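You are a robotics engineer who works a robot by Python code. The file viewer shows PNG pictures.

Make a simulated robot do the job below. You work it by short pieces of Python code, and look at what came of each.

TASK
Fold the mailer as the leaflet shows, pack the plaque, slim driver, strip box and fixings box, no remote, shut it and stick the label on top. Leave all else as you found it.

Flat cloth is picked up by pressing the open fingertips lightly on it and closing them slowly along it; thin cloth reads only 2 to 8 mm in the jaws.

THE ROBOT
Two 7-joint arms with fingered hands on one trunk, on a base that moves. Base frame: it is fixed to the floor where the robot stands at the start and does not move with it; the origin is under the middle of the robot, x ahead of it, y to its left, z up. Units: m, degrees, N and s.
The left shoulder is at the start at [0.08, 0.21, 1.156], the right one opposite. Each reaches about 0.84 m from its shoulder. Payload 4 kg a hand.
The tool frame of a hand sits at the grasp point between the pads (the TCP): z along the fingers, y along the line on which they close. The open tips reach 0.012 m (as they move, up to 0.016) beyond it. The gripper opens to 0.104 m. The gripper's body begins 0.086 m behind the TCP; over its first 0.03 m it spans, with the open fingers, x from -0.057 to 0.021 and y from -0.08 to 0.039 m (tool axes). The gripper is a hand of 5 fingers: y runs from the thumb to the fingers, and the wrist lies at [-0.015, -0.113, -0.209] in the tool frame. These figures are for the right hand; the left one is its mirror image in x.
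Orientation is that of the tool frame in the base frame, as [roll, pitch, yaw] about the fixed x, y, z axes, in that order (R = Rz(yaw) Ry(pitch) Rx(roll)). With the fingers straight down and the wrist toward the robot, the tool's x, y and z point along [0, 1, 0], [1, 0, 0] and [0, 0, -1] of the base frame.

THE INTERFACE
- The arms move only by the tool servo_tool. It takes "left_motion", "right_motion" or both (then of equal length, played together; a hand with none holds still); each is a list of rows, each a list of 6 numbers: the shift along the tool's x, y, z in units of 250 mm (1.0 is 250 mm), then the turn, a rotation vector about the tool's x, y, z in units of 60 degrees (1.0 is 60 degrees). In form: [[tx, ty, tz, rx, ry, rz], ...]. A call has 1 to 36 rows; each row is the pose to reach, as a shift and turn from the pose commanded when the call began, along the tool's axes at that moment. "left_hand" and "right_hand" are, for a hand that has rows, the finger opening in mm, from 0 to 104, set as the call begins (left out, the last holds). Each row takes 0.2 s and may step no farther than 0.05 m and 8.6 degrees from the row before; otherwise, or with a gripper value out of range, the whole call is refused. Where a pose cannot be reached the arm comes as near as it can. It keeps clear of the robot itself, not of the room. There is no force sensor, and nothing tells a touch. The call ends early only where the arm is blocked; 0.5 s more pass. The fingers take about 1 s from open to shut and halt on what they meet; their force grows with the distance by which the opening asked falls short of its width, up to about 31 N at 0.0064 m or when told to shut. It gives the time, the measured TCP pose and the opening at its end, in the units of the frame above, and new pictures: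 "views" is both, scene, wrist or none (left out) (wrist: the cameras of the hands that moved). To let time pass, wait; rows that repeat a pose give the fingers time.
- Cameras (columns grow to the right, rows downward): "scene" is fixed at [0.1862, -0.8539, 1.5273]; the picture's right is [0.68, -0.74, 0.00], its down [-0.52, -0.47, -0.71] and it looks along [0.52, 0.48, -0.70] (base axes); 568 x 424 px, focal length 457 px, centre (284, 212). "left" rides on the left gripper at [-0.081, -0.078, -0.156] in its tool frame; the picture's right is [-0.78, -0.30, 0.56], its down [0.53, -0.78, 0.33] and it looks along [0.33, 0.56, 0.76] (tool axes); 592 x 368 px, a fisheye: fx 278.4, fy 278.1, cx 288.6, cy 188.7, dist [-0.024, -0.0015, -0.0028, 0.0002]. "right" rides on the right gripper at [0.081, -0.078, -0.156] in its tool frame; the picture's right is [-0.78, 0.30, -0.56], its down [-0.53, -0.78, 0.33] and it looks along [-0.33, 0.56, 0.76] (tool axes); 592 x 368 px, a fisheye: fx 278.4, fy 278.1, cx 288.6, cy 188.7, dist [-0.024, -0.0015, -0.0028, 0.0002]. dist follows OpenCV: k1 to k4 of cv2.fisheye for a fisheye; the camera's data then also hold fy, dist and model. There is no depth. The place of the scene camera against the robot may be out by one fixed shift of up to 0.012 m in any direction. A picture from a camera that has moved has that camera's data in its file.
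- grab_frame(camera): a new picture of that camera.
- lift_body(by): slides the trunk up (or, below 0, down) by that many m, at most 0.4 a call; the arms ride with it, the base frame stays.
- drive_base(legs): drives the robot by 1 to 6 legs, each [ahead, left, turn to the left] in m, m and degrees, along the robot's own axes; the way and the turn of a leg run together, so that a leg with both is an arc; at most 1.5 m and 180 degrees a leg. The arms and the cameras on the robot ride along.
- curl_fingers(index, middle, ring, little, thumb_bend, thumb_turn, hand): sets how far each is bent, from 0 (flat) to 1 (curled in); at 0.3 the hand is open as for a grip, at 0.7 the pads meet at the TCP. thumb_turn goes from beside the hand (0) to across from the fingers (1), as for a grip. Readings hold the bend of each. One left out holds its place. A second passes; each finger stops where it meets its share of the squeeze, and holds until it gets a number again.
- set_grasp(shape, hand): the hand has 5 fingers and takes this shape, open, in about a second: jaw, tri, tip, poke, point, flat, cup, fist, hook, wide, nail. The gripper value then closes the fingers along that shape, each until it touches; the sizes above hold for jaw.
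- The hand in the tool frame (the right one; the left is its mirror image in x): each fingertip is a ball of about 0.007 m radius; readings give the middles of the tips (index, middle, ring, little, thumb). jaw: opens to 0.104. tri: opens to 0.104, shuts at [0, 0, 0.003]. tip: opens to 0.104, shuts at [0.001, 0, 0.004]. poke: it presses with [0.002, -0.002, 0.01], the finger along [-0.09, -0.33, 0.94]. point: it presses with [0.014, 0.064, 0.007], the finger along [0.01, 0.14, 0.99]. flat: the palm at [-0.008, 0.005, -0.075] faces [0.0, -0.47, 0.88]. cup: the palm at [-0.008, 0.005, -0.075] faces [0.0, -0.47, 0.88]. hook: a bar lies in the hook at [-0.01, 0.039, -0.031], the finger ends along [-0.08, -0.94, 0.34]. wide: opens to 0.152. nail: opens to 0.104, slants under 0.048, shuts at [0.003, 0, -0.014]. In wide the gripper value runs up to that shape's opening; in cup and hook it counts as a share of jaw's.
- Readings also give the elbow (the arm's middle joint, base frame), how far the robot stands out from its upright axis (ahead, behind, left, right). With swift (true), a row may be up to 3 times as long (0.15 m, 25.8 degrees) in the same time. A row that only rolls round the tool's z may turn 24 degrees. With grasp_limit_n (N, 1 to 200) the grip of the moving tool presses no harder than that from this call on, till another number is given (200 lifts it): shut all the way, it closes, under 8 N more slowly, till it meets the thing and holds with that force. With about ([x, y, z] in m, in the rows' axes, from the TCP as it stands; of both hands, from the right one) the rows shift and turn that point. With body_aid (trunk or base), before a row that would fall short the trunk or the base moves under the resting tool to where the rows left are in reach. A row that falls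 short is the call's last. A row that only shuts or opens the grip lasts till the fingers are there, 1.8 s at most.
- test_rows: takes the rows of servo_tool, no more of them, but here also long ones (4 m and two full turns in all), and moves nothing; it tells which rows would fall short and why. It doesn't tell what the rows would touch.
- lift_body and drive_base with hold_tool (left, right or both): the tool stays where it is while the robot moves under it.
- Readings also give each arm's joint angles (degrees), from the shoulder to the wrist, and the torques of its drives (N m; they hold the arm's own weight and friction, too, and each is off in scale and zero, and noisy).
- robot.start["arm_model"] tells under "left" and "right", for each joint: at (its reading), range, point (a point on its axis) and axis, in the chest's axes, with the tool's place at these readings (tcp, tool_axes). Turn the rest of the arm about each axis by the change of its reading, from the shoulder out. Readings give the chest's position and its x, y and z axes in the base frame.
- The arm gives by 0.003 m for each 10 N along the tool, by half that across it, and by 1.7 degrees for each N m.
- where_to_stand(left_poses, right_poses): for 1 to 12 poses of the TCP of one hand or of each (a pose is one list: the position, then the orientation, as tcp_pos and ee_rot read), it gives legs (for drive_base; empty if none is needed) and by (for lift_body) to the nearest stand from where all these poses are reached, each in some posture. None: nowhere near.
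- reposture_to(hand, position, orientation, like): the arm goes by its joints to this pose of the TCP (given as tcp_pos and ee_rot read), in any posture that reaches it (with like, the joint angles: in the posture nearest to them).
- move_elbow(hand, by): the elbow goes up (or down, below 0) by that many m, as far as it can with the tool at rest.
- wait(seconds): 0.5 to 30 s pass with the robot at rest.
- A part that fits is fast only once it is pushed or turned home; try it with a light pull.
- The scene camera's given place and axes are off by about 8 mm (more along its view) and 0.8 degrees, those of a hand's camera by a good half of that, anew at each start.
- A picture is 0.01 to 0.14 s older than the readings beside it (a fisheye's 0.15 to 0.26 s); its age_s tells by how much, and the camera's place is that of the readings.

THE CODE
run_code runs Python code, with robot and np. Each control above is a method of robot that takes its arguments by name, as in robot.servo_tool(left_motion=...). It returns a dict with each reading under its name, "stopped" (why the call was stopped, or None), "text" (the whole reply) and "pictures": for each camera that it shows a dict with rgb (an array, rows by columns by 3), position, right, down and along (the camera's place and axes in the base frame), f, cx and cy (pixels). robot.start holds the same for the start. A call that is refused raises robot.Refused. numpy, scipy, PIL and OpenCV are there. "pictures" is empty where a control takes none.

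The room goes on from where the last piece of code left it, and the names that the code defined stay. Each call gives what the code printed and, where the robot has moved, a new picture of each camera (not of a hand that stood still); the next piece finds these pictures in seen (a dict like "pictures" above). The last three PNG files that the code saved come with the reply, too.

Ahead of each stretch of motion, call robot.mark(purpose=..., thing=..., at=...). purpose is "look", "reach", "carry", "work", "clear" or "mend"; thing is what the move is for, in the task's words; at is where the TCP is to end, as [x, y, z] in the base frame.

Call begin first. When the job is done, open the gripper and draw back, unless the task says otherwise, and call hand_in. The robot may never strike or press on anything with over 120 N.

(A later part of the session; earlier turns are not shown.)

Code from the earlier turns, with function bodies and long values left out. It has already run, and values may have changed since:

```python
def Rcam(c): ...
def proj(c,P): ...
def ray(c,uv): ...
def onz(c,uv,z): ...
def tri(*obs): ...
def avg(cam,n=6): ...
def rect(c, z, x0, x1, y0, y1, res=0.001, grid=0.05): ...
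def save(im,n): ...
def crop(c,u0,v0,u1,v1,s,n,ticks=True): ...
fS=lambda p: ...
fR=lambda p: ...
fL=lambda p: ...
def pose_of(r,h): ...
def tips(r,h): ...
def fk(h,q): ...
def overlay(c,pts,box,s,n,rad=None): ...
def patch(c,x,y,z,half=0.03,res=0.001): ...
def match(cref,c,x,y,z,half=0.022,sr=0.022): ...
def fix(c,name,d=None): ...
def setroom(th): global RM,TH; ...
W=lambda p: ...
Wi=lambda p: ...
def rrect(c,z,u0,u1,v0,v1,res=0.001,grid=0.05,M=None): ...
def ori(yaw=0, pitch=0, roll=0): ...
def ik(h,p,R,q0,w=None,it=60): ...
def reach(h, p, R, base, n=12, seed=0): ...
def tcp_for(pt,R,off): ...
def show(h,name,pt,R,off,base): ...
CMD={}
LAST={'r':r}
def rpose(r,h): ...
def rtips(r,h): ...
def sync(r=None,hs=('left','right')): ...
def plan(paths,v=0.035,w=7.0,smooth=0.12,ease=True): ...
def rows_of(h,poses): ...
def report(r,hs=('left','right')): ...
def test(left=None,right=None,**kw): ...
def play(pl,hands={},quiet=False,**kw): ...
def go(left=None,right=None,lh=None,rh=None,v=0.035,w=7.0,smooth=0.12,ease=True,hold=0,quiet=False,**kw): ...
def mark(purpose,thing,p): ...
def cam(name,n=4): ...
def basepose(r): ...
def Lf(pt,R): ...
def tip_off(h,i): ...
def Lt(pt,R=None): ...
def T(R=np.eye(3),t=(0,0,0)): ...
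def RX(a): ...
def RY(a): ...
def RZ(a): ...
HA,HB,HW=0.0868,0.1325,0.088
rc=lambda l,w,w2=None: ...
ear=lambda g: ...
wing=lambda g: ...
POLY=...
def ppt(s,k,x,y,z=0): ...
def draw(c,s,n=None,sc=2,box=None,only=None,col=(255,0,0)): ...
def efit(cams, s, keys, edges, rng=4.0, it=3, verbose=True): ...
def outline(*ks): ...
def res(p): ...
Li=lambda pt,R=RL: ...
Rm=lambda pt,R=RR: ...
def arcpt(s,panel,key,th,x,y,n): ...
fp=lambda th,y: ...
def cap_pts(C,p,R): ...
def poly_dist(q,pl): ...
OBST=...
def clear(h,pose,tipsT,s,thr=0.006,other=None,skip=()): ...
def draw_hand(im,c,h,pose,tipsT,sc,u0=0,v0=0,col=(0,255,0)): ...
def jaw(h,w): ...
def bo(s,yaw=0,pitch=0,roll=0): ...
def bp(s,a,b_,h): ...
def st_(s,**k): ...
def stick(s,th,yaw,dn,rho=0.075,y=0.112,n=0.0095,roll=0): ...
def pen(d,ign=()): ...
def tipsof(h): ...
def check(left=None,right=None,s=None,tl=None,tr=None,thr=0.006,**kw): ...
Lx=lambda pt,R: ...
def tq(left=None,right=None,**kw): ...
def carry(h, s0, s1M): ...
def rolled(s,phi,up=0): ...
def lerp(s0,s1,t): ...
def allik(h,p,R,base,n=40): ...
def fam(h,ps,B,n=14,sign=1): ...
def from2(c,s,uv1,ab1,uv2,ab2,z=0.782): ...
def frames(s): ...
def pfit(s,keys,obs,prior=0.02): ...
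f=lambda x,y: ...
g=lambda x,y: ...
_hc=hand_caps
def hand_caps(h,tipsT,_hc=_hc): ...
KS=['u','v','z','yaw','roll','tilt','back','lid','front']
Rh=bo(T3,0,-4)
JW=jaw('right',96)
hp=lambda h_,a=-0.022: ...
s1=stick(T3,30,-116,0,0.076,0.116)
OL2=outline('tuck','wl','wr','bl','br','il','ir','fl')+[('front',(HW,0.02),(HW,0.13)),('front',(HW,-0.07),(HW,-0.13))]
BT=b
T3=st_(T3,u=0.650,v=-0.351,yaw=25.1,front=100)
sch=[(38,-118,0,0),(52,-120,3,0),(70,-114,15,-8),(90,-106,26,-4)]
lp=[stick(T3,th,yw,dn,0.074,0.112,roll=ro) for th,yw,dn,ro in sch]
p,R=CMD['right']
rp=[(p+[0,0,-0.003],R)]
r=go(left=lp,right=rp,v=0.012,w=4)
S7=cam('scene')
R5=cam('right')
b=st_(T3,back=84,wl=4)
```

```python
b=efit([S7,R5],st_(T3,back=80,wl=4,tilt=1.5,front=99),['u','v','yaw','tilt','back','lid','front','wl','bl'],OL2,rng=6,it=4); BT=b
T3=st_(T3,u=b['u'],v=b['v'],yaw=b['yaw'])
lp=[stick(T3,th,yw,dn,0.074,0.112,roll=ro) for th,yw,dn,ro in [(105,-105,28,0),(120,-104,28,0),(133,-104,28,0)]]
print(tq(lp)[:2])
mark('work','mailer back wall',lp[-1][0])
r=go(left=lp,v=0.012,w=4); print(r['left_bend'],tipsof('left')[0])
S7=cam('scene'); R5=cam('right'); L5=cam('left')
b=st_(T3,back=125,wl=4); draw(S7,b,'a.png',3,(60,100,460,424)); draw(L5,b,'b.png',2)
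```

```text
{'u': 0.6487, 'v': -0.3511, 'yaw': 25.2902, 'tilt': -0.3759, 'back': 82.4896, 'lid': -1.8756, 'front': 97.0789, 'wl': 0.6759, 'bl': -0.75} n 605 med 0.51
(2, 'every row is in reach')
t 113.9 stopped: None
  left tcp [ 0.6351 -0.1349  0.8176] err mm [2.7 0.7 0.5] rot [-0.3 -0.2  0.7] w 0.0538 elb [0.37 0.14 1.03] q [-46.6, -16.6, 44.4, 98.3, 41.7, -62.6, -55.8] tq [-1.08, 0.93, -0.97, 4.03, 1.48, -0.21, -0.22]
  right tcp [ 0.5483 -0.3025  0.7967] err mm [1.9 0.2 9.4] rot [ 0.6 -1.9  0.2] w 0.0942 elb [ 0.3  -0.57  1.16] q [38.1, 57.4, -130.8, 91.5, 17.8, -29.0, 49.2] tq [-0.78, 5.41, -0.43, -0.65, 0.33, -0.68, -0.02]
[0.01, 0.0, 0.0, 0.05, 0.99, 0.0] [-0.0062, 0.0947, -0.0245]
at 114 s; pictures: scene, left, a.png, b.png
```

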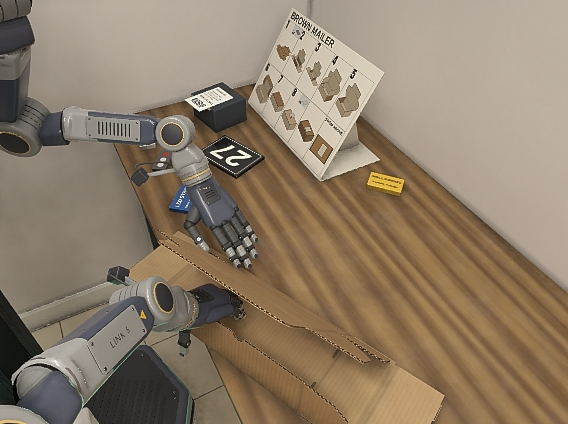

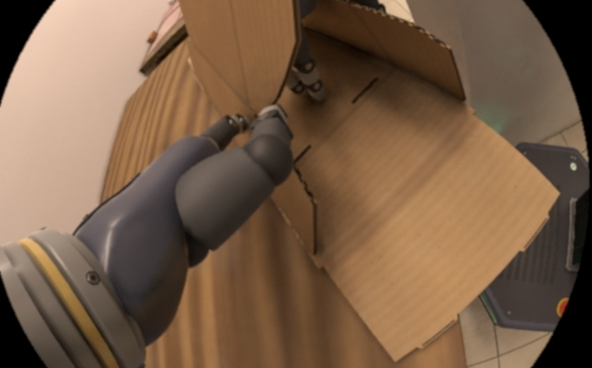

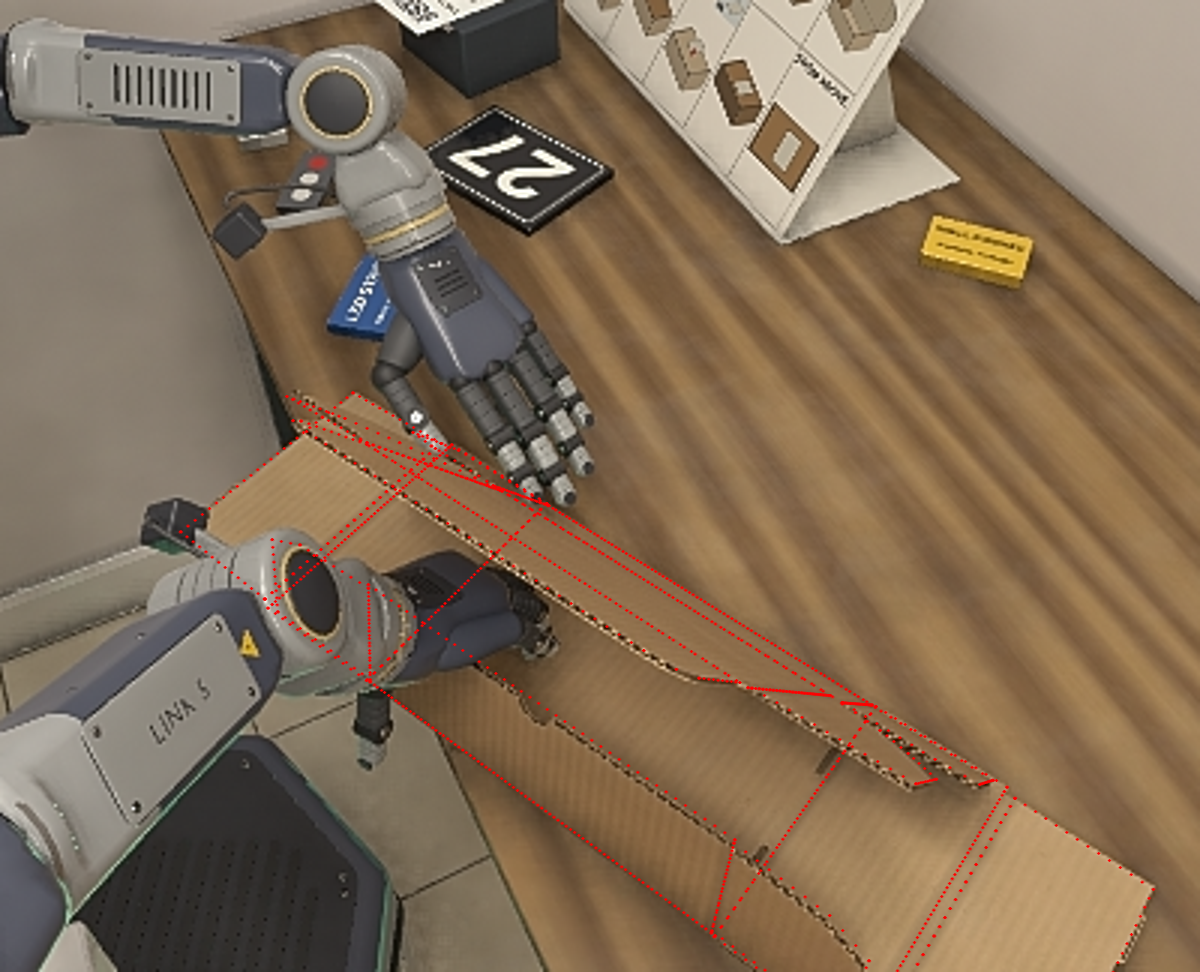

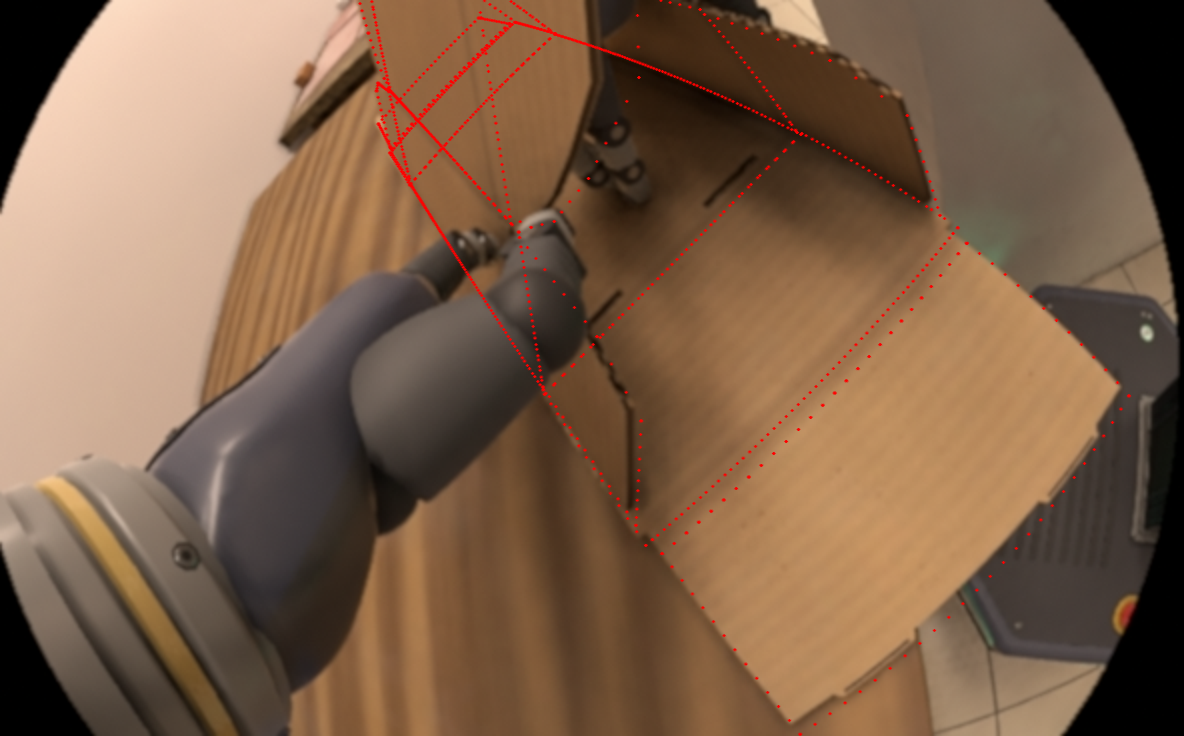

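```python
def pivot(h,off,Rn):
    p,R=CMD[h]; pt=p+R@np.array(off); return (pt-Rn@np.array(off),Rn)
rp=[pivot('right',JW[1],bo(T3,-0.6,1))]; rp=[(rp[0][0]+[0,0,0.002],rp[0][1])]
lp=[stick(T3,139,-104,28,0.074,0.112),stick(T3,146,-104,28,0.074,0.112)]
mark('work','mailer back wall',lp[-1][0])
r=go(left=lp,right=rp,v=0.006,w=3); print(r['left_bend'],tipsof('left')[0],rtips(r,'left')[0])
S7=cam('scene'); L5=cam('left')
b=efit([S7],st_(T3,back=136,wl=1,front=92),['u','v','yaw','back','lid','tuck','front'],outline('tuck','wr','br','ir')+[('front',(HW,0.02),(HW,0.13))],rng=6,it=4)
draw(S7,b,'a.png',3,(60,100,460,424)); draw(L5,b,'b.png',2)
```

```text
t 115.4 stopped: None
  left tcp [ 0.6233 -0.1406  0.8076] err mm [2.2 0.4 1.8] rot [-0.8 -0.3  0.9] w 0.0534 elb [0.36 0.15 1.03] q [-46.4, -18.5, 40.8, 97.6, 42.2, -58.3, -54.4] tq [-1.54, 0.36, -1.95, 3.55, 1.25, -0.22, -0.24]
  right tcp [ 0.5468 -0.3014  0.7922] err mm [0.8 1.8 7.7] rot [ 0.5 -1.2 -0.1] w 0.0947 elb [ 0.27 -0.57  1.14] q [44.8, 53.2, -131.9, 91.2, 10.2, -25.2, 48.9] tq [-0.82, 5.05, 1.18, 0.27, 0.09, -0.33, -0.03]
[0.0, 0.0, 0.0, 0.05, 0.96, 0.02] [-0.0065, 0.0956, -0.025] [ 0.637  -0.2351  0.8339]
{'u': 0.6511, 'v': -0.3501, 'yaw': 24.9458, 'back': 137.1079, 'lid': -0.5974, 'tuck': -0.8165, 'front': 95.1233} n 195 med 0.25
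at 115 s; pictures: scene, right, left, a.png, b.png
```

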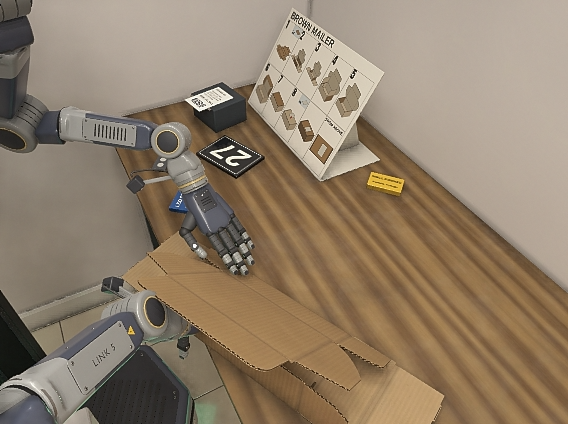

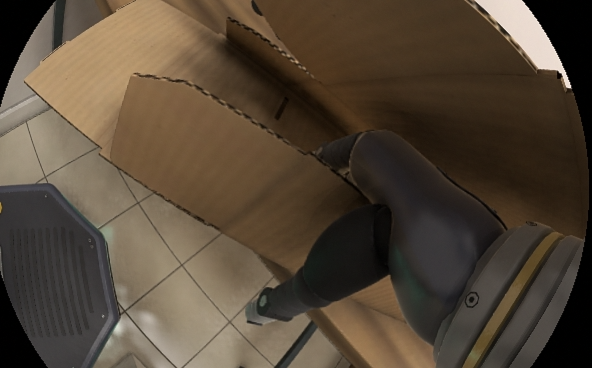

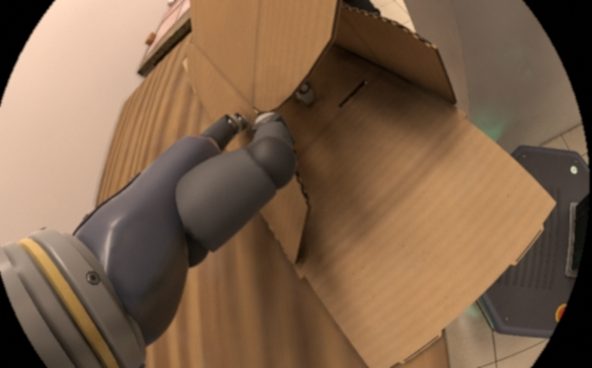

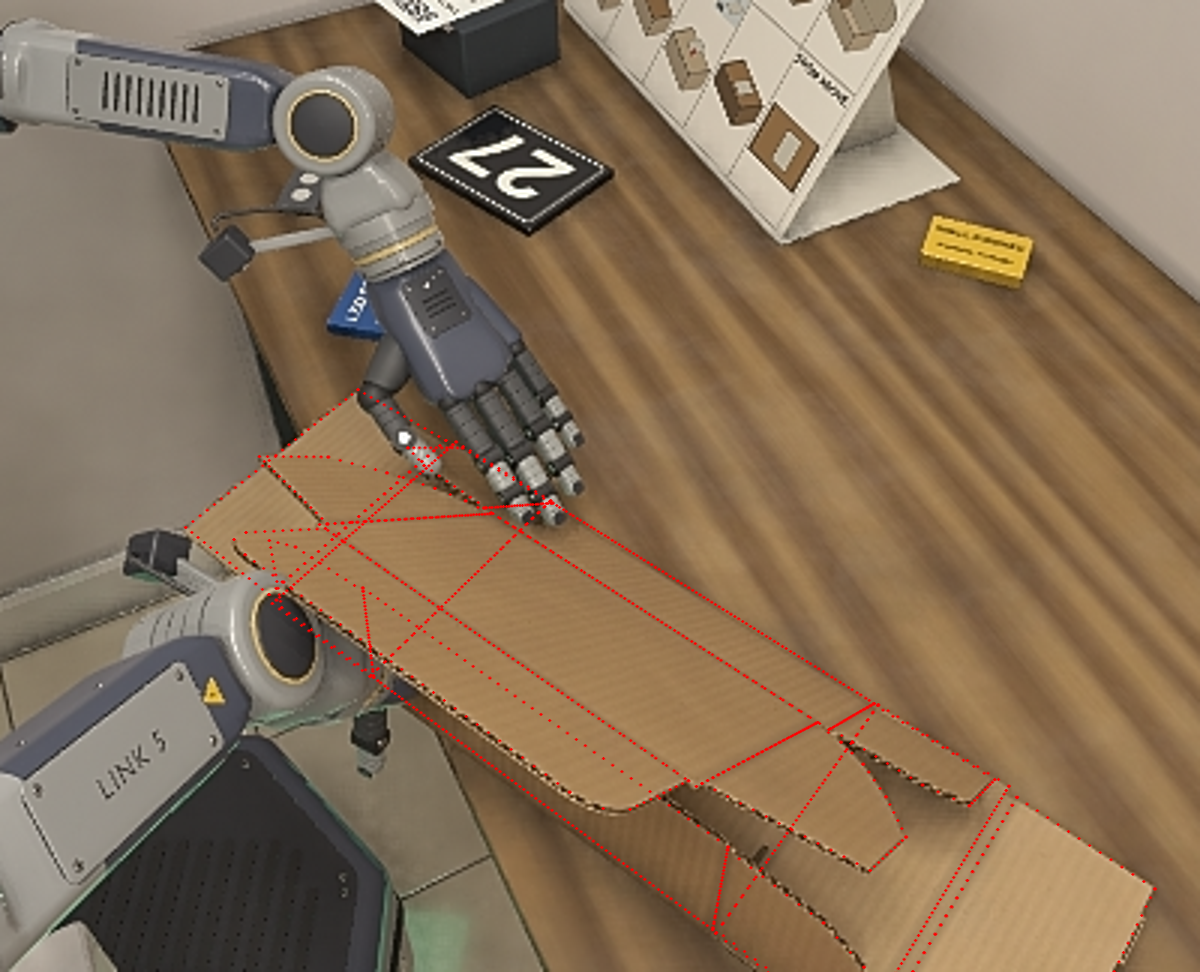

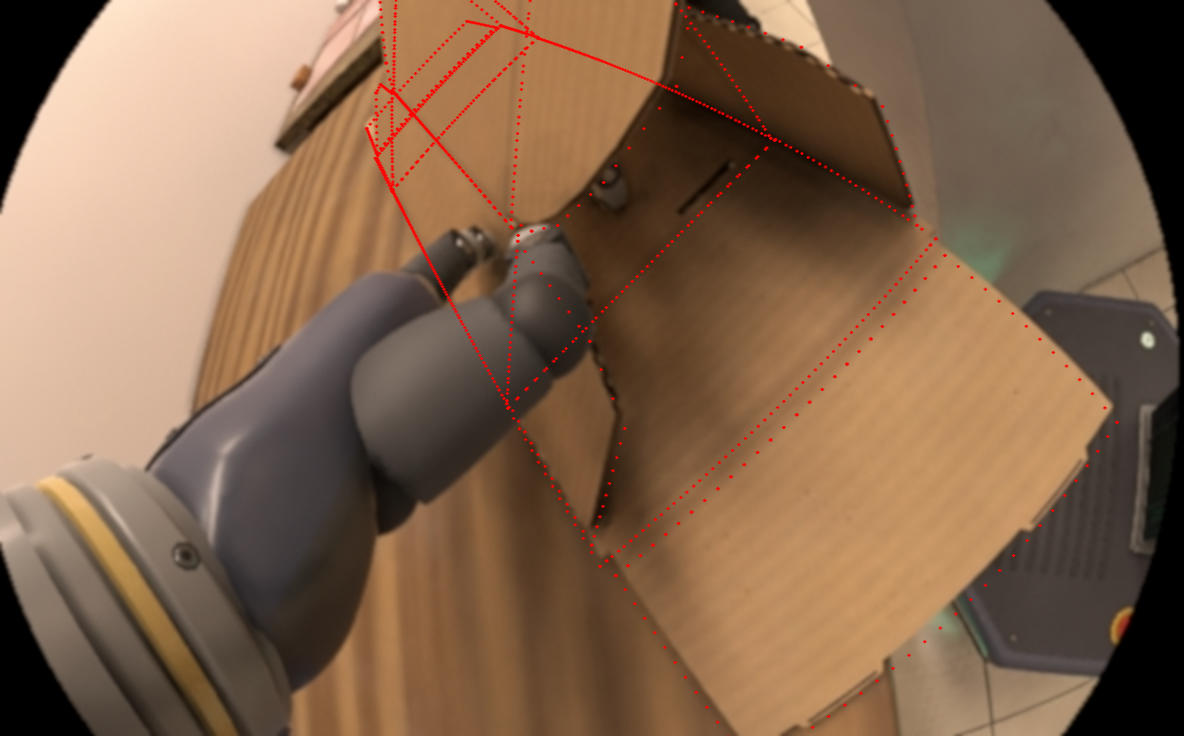

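```python
BT=b
mark('work','mailer back wall',stick(T3,150,-104,28,0.074,0.112)[0])
r=go(left=[stick(T3,150,-104,28,0.074,0.112)],v=0.004,quiet=True); report(r,['left'])
S7=cam('scene'); b=efit([S7],st_(BT,back=139),['u','v','yaw','back','lid','tuck','front'],outline('tuck','wr','br','ir')+[('front',(HW,0.02),(HW,0.13))],rng=4,it=3)
lp=[stick(T3,th,yw,dn,0.074,0.112) for th,yw,dn in [(135,-104,28),(115,-104,28),(95,-105,28),(78,-106,26)]]
mark('clear','mailer back wall',lp[-1][0])
r=go(left=lp,v=0.01,w=4)
S7=cam('scene'); L5=cam('left'); R5=cam('right')
b=efit([S7],st_(b,back=86),['u','v','yaw','back','lid','tuck','front','wl'],outline('tuck','wr','wl','br','ir','il')+[('front',(HW,0.02),(HW,0.13))],rng=6,it=4)
draw(S7,b,'a.png',3,(60,100,460,424)); draw(L5,b,'b.png',2)
```

```text
t 116.3 stopped: None
  left tcp [ 0.6207 -0.1417  0.8059] err mm [2.6 0.7 4.2] rot [-1.4 -0.2  1.1] w 0.0545 elb [0.37 0.15 1.03] q [-46.2, -19.0, 39.9, 97.3, 42.8, -56.8, -54.4] tq [-2.51, 0.61, -2.7, 2.87, 1.19, -0.39, -0.29]
{'u': 0.653, 'v': -0.3487, 'yaw': 24.436, 'back': 138.0008, 'lid': -0.7632, 'tuck': 1.7942, 'front': 94.2504} n 191 med 0.32
t 119.0 stopped: None
  left tcp [ 0.6977 -0.1071  0.8243] err mm [0.1 0.1 0.7] rot [-0.3  0.   0.3] w 0.051 elb [0.39 0.04 1.01] q [-40.2, 2.5, 64.6, 88.8, 36.3, -81.7, -79.9] tq [-0.11, 2.41, -0.91, 4.09, 1.07, 0.19, 0.01]
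  right tcp [ 0.5494 -0.3008  0.7916] err mm [3.4 2.4 7.1] rot [ 0.4 -1.5  0. ] w 0.0942 elb [ 0.27 -0.57  1.14] q [44.8, 53.0, -131.8, 91.1, 9.9, -25.2, 48.8] tq [0.49, 5.74, -1.22, 0.84, 0.49, -1.13, -0.02]
{'u': 0.6492, 'v': -0.3516, 'yaw': 25.2262, 'back': 81.8576, 'lid': 3.9141, 'tuck': -1.5802, 'front': 98.0849, 'wl': -5.6726} n 259 med 0.53
at 119 s; pictures: scene, left, a.png, b.png
```

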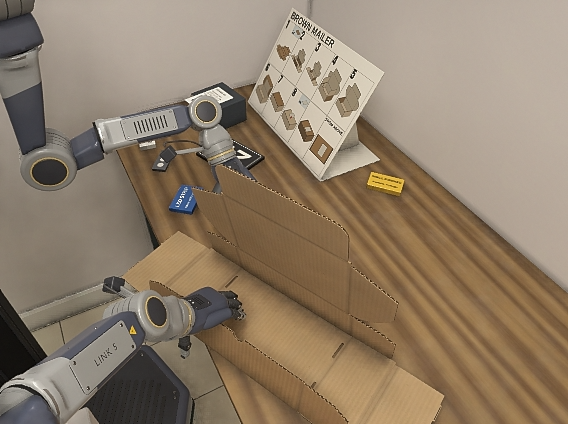

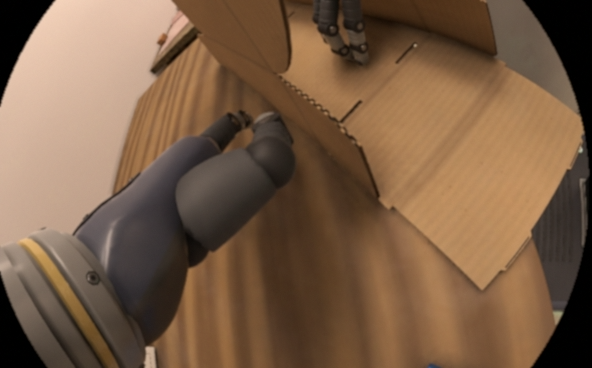

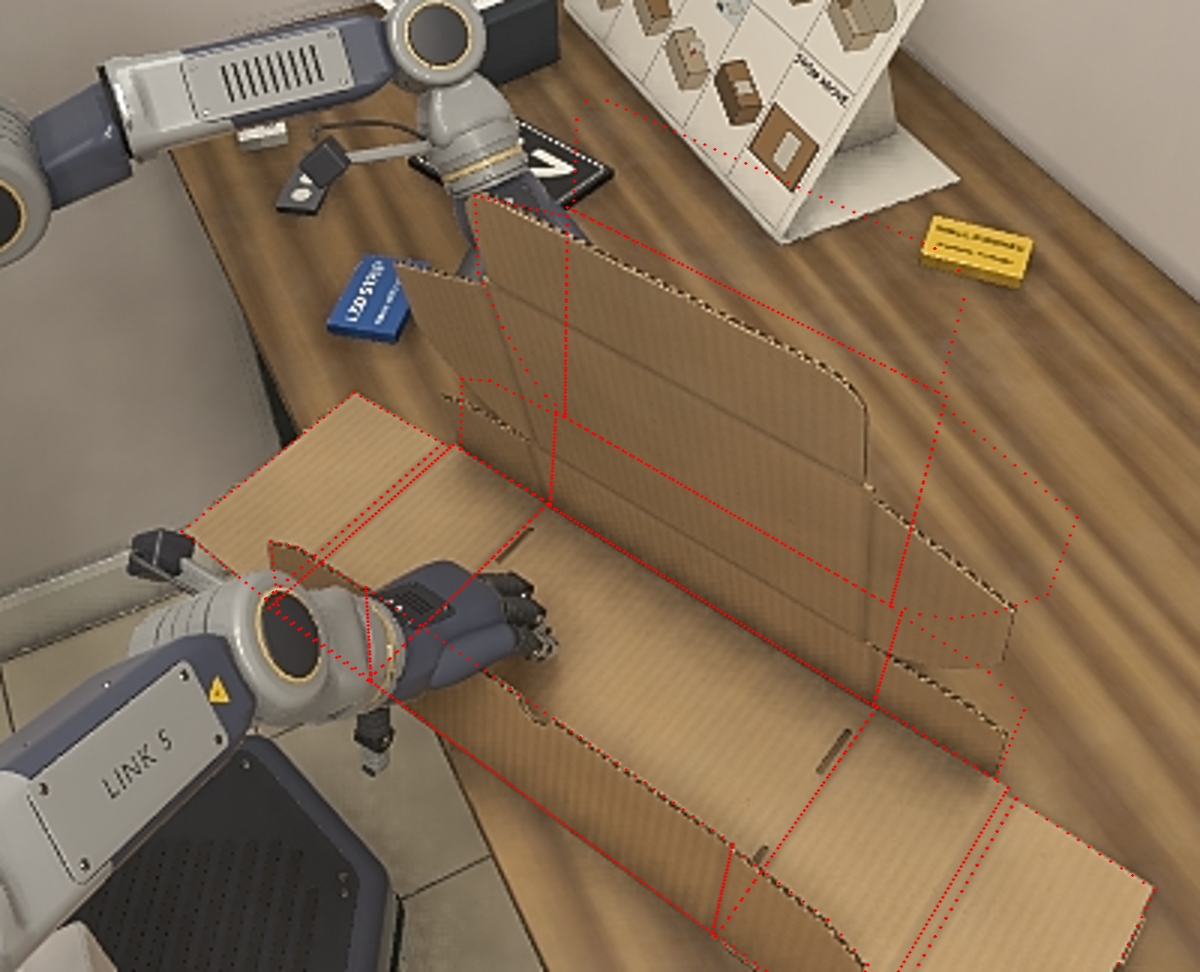

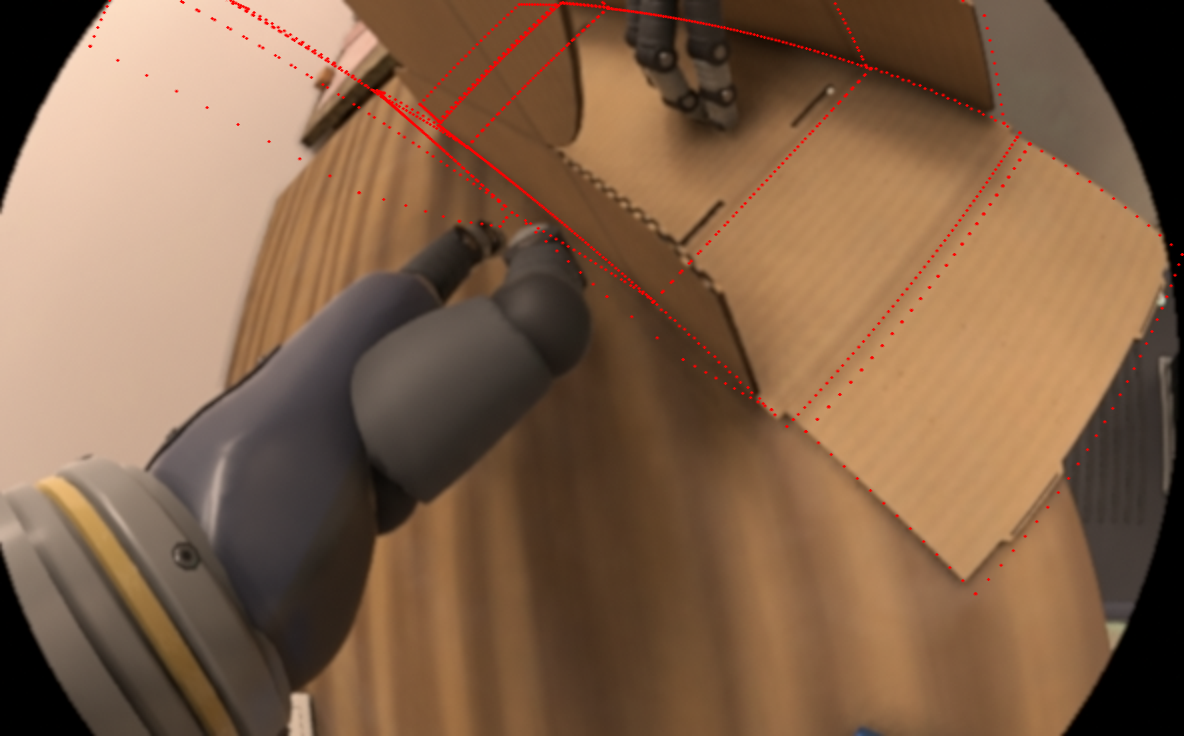

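```python
import inspect, time
cs=cam('scene'); cl=cam('left'); cr=cam('right')
s=dict(b); s.update(back=105,lid=0,tuck=0,wl=0)
draw(cs,s,'a.png',2); draw(cl,s,'b.png',2); draw(cr,s,'c.png',2)
print(POLY)
print(OBST)
```

```text
{'floor': [(-0.0868, -0.1325), (0.0868, -0.1325), (0.0868, 0.1325), (-0.0868, 0.1325)], 'front': [(0, -0.13), (0.088, -0.13), (0.088, 0.13), (0, 0.13)], 'back': [(0, -0.13), (0.0875, -0.13), (0.0875, 0.13), (0, 0.13)], 'fl': [(0, 0.002), (0.0835, 0.002), (0.0835, 0.068), (0.058, 0.081), (0, 0.085)], 'fr': [(0, -0.002), (0.0835, -0.002), (0.0835, -0.068), (0.058, -0.081), (0, -0.085)], 'bl': [(0, -0.002), (0.0835, -0.002), (0.0835, -0.068), (0.058, -0.081), (0, -0.085)], 'br': [(0, 0.002), (0.0835, 0.002), (0.0835, 0.068), (0.058, 0.081), (0, 0.085)], 'lid': [(0, -0.1225), (0.1695, -0.1225), (0.1695, 0.1225), (0, 0.1225)], 'tuck': [(0, -0.118), (0.06, -0.118), (0.074, -0.112), (0.08, -0.098), (0.08, 0.098), (0.074, 0.112), (0.06, 0.118), (0, 0.118)], 'wl': [(0, -0.003), (0.018, -0.007), (0.036, -0.018), (0.058, -0.042), (0.08, -0.075), (0.08, -0.136), (0, -0.163)], 'wr': [(0, 0.003), (0.018, 0.007), (0.036, 0.018), (0.058, 0.042), (0.08, 0.075), (0.08, 0.136), (0, 0.163)], 'sl': [(0, -0.0875), (0.0895, -0.0875), (0.0895, 0.0875), (0, 0.0875)], 'sr': [(0, -0.0875), (0.0895, -0.0875), (0.0895, 0.0875), (0, 0.0875)], 'ml': [(0, -0.084), (0.007, -0.084), (0.007, 0.084), (0, 0.084)], 'mr': [(0, -0.084), (0.007, -0.084), (0.007, 0.084), (0, 0.084)], 'il': [(0, -0.084), (0.087, -0.081), (0.087, 0.081), (0, 0.084)], 'ir': [(0, -0.084), (0.087, -0.081), (0.087, 0.081), (0, 0.084)]}
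{'table': ((0.538, -0.765, 0.75), (1.23, 0.48, 0.78)), 'cab': ((-1, -1.5, 0), (0.355, -0.43, 0.945)), 'strip': ((0.59, 0, 0.78), (0.69, 0.115, 0.8)), 'leaf': ((0.96, -0.04, 0.78), (1.16, 0.4, 1.08)), 'plaque': ((0.73, 0.07, 0.78), (0.885, 0.255, 0.792))}
at 119 s; pictures: a.png, b.png, c.png
```

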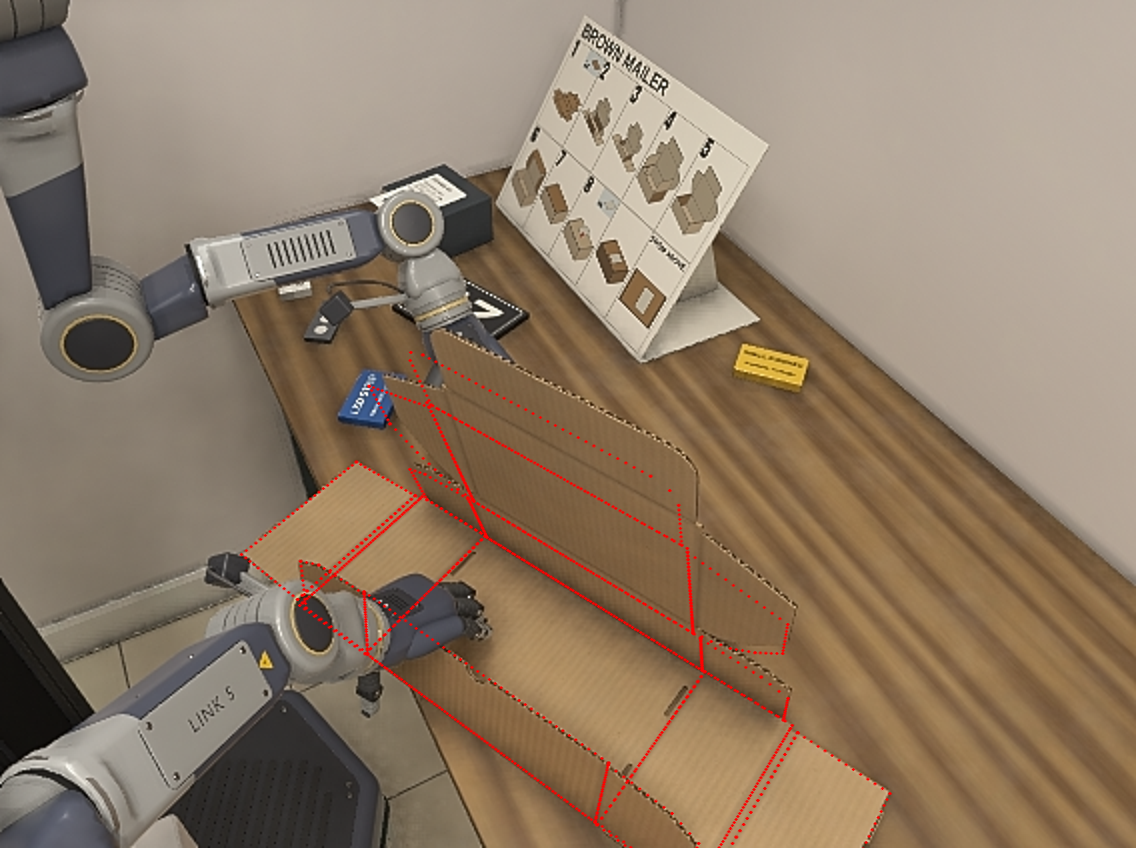

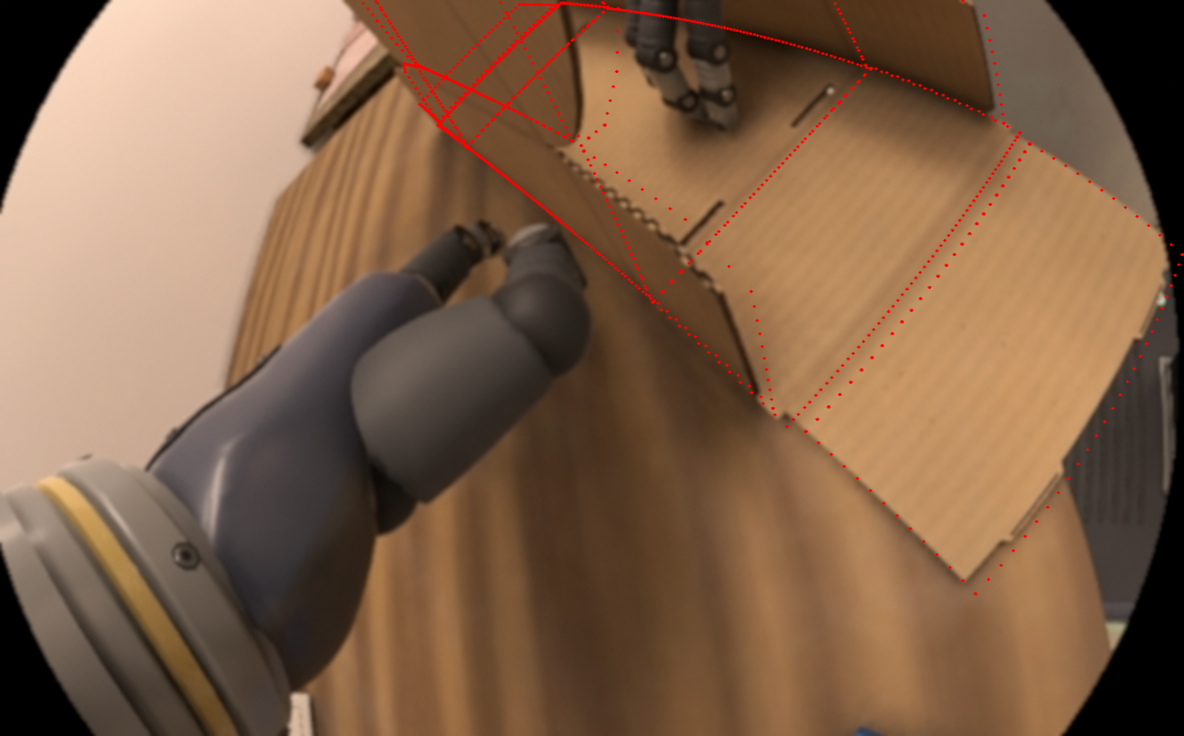

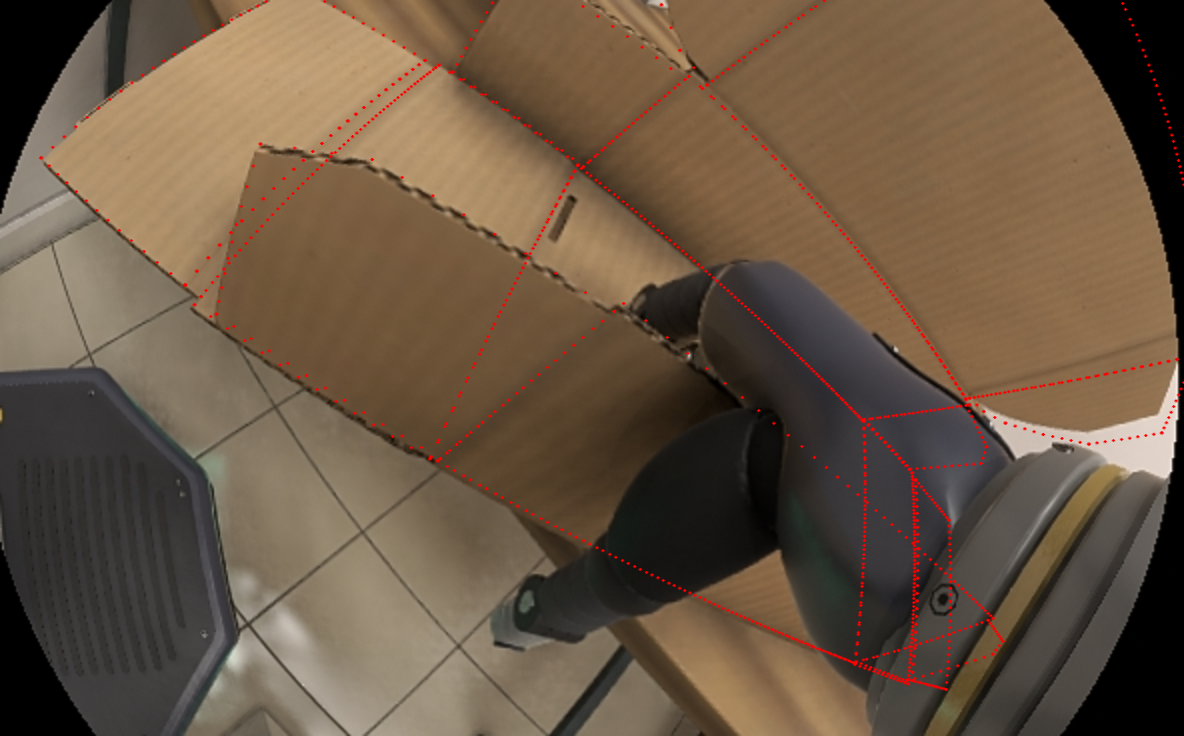

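```python
s=dict(b); s.update(back=100,lid=0,tuck=0,wl=0)
E=outline('tuck')+outline('wr')[2:]+outline('br')+outline('bl')+outline('wl')[3:]
s1=efit([cs],s,['back'],E,rng=6,it=4)
s2=efit([cs],s1,['back','lid','tuck'],E,rng=3,it=3)
draw(cs,s2,'a.png',3,box=(110,140,470,424)); draw(cl,s2,'b.png',2); draw(cr,s2,'c.png',2)
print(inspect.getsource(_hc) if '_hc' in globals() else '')
```

```text
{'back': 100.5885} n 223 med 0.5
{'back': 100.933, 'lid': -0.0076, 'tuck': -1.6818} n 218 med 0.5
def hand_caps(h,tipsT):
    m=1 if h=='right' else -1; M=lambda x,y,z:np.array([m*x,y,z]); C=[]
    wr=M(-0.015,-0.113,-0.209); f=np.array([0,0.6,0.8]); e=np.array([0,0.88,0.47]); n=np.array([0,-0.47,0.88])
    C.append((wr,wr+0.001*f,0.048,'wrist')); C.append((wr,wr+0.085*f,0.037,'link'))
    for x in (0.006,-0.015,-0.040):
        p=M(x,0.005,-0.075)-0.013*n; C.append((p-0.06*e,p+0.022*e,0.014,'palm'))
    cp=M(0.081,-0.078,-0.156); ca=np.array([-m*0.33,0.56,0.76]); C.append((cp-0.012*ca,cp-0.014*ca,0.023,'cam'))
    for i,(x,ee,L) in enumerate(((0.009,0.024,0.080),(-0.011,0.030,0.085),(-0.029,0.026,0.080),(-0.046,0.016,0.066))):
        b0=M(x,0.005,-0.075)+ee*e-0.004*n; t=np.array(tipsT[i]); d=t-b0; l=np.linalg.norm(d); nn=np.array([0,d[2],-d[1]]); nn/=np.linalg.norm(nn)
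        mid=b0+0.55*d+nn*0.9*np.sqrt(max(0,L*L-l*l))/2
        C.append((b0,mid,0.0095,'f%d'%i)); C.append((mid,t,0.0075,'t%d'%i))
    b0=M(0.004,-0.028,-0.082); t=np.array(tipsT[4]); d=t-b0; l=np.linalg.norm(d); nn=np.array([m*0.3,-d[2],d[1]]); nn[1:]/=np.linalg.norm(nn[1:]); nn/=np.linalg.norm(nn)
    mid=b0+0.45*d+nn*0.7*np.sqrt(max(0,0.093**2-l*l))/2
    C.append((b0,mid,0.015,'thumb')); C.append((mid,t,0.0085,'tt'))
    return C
at 119 s; pictures: a.png, b.png, c.png
```

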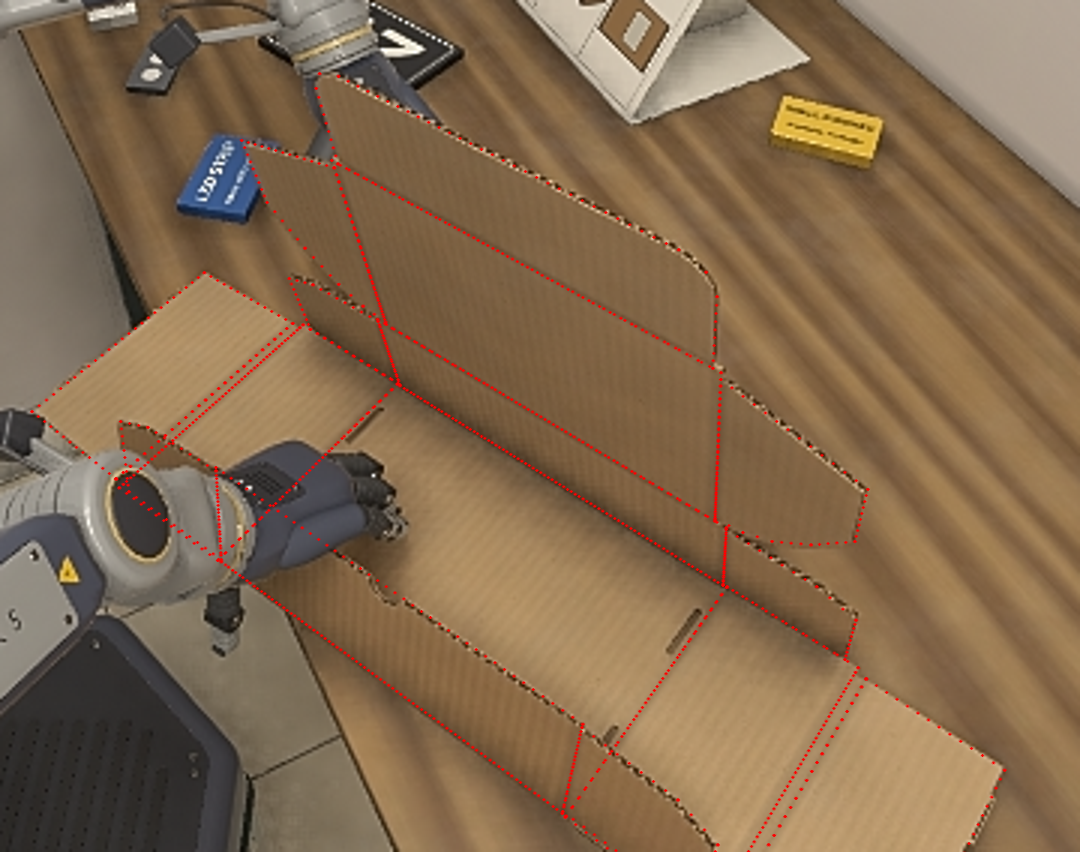

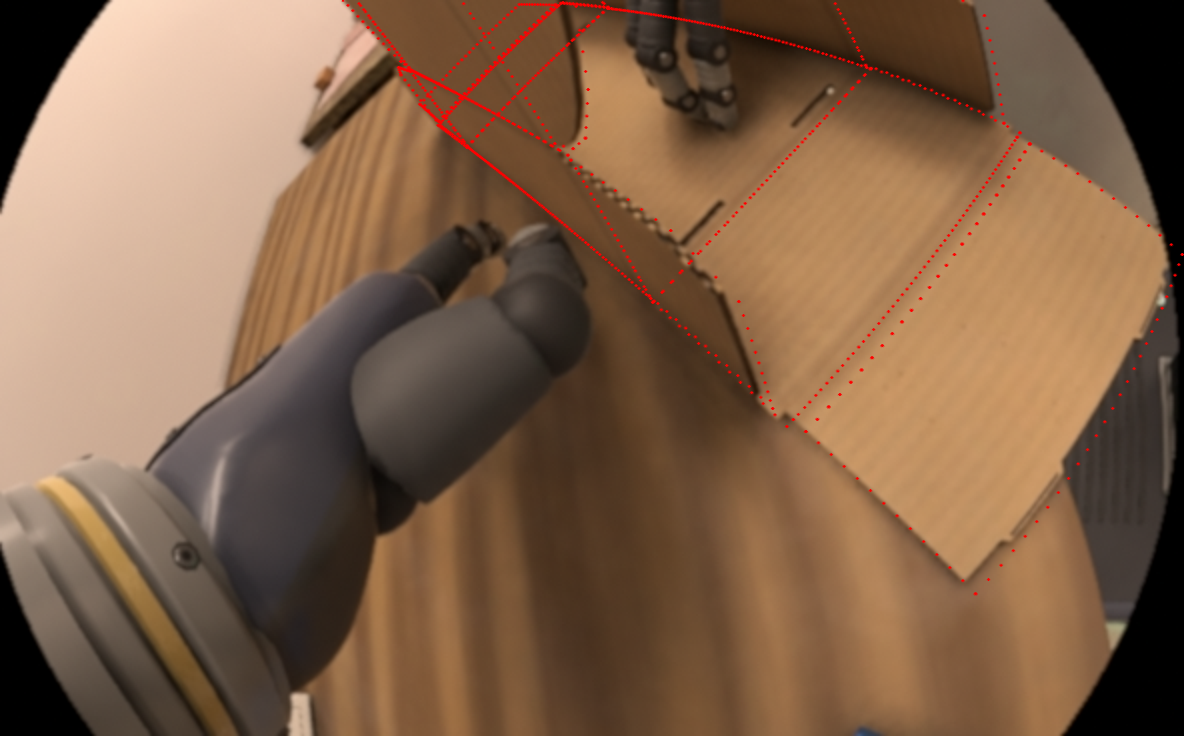

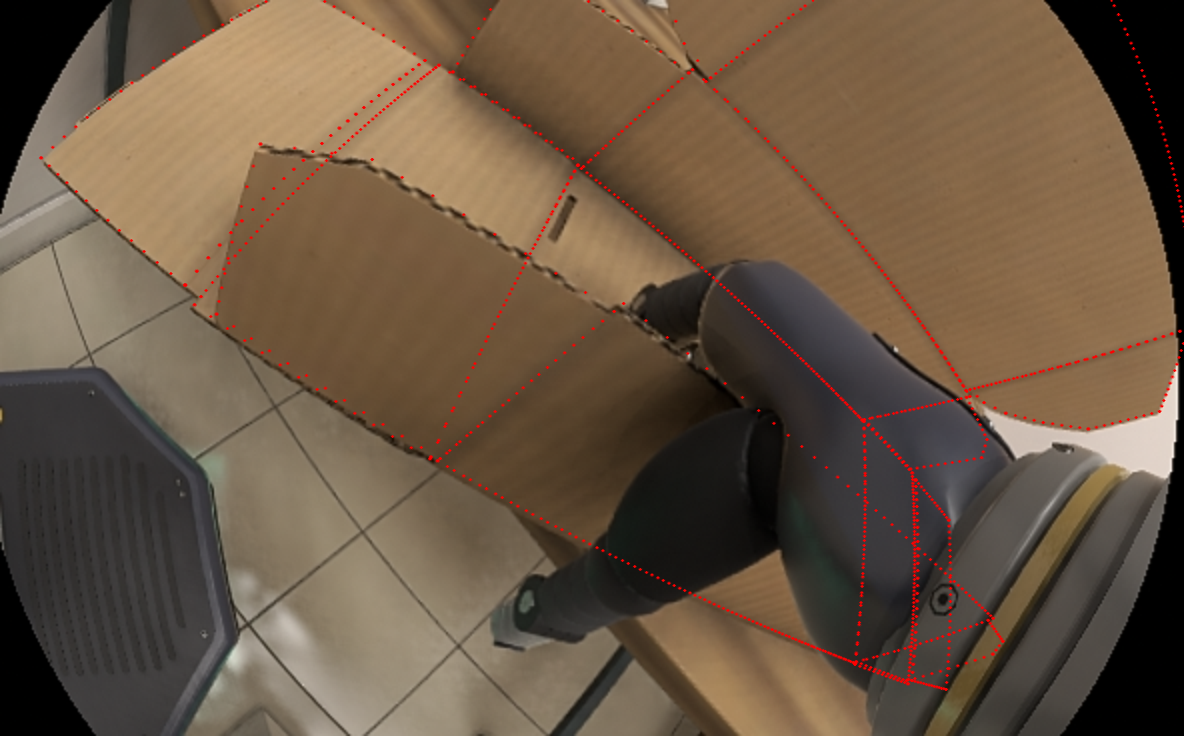

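```python
S=dict(s2); S.update(back=100.8,lid=0,tuck=0)
def tobox(s,p): return (np.linalg.inv(frames(s)['floor'])@np.r_[p,1])[:3]
print('R tcp',tobox(S,CMD['right'][0]).round(4),'tips',np.round(tipsof('right'),4))
print('L tcp',tobox(S,CMD['left'][0]).round(4),'tips',np.round(tipsof('left'),4))
print(LAST['r']['text'])
print([tobox(S,CMD['right'][0]+CMD['right'][1]@t).round(4) for t in tipsof('right')])
print([tobox(S,CMD['left'][0]+CMD['left'][1]@t).round(4) for t in tipsof('left')])
```

```text
R tcp [-0.0727  0.0878  0.0025] tips [[ 0.0065  0.0546  0.0038]
 [-0.011   0.0555  0.0028]
 [-0.0269  0.055   0.0008]
 [-0.0426  0.0529 -0.0173]
 [ 0.0001 -0.0558  0.0029]]
L tcp [0.1479 0.2005 0.0416] tips [[-0.0108  0.0957 -0.0251]
 [ 0.0106  0.1057 -0.0192]
 [ 0.033   0.0975 -0.0225]
 [ 0.0542  0.0715 -0.0305]
 [-0.0405  0.0433 -0.0507]]
time: 119.0
left_tcp_pos: [0.6242, -0.3295, 0.8243]
left_ee_rot: [177.7, 0.1, -9.5]
left_grip_width: 0.051
left_shape: fingers
left_bend: [0.0, 0.0, 0.0, 0.05, 0.98, 0.02]
left_fingertips: [[-0.0108, 0.0957, -0.0251], [0.0106, 0.1057, -0.0192], [0.033, 0.0975, -0.0225], [0.0542, 0.0715, -0.0305], [-0.0405, 0.0433, -0.0507]]
left_joint angles: [-40.2, 2.5, 64.6, 88.8, 36.3, -81.7, -79.9]
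left_joint torques: [-0.11, 2.41, -0.91, 4.09, 1.07, 0.19, 0.01]
left_elbow: [0.3805, -0.0947, 1.0095]
right_tcp_pos: [0.4207, -0.464, 0.7916]
right_ee_rot: [177.5, 0.3, 95.6]
right_grip_width: 0.0942
right_shape: jaw
right_bend: [0.34, 0.32, 0.33, 0.34, 0.34, 0.97]
right_fingertips: [[0.0065, 0.0546, 0.0038], [-0.011, 0.0555, 0.0028], [-0.0269, 0.055, 0.0008], [-0.0426, 0.0529, -0.0173], [0.0001, -0.0558, 0.0029]]
right_joint angles: [44.8, 53.0, -131.8, 91.1, 9.9, -25.2, 48.8]
right_joint torques: [0.49, 5.74, -1.22, 0.84, 0.49, -1.13, -0.02]
right_elbow: [0.0691, -0.6259, 1.1416]
left joints allow a turn about the tool's z of: [70.0, -250.0]
trunk travel left (down, up): [-0.685, 0.155]
robot x, y, heading: [0.19, -0.1778, -46.7]
stands out: [0.505, 0.27, 0.378, 0.464]
chest position: [0.1925, -0.1771, 1.3097]
chest axes: [[0.6818, -0.7315, -0.0012], [0.7315, 0.6818, -0.0001], [0.0009, -0.0008, 1.0]]
[array([-0.018 ,  0.0938, -0.0003]), array([-0.0173,  0.0763,  0.0007]), array([-0.018 ,  0.0604,  0.0027]), array([-0.0205,  0.0447,  0.0208]), array([-0.1284,  0.0884, -0.0013])]
[array([0.1115, 0.1123, 0.07  ]), array([0.1293, 0.0966, 0.0645]), array([0.1531, 0.0985, 0.0675]), array([0.1807, 0.1179, 0.0746]), array([0.0976, 0.1717, 0.0938])]
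at 119 s; pictures: none, as the robot has not moved
```

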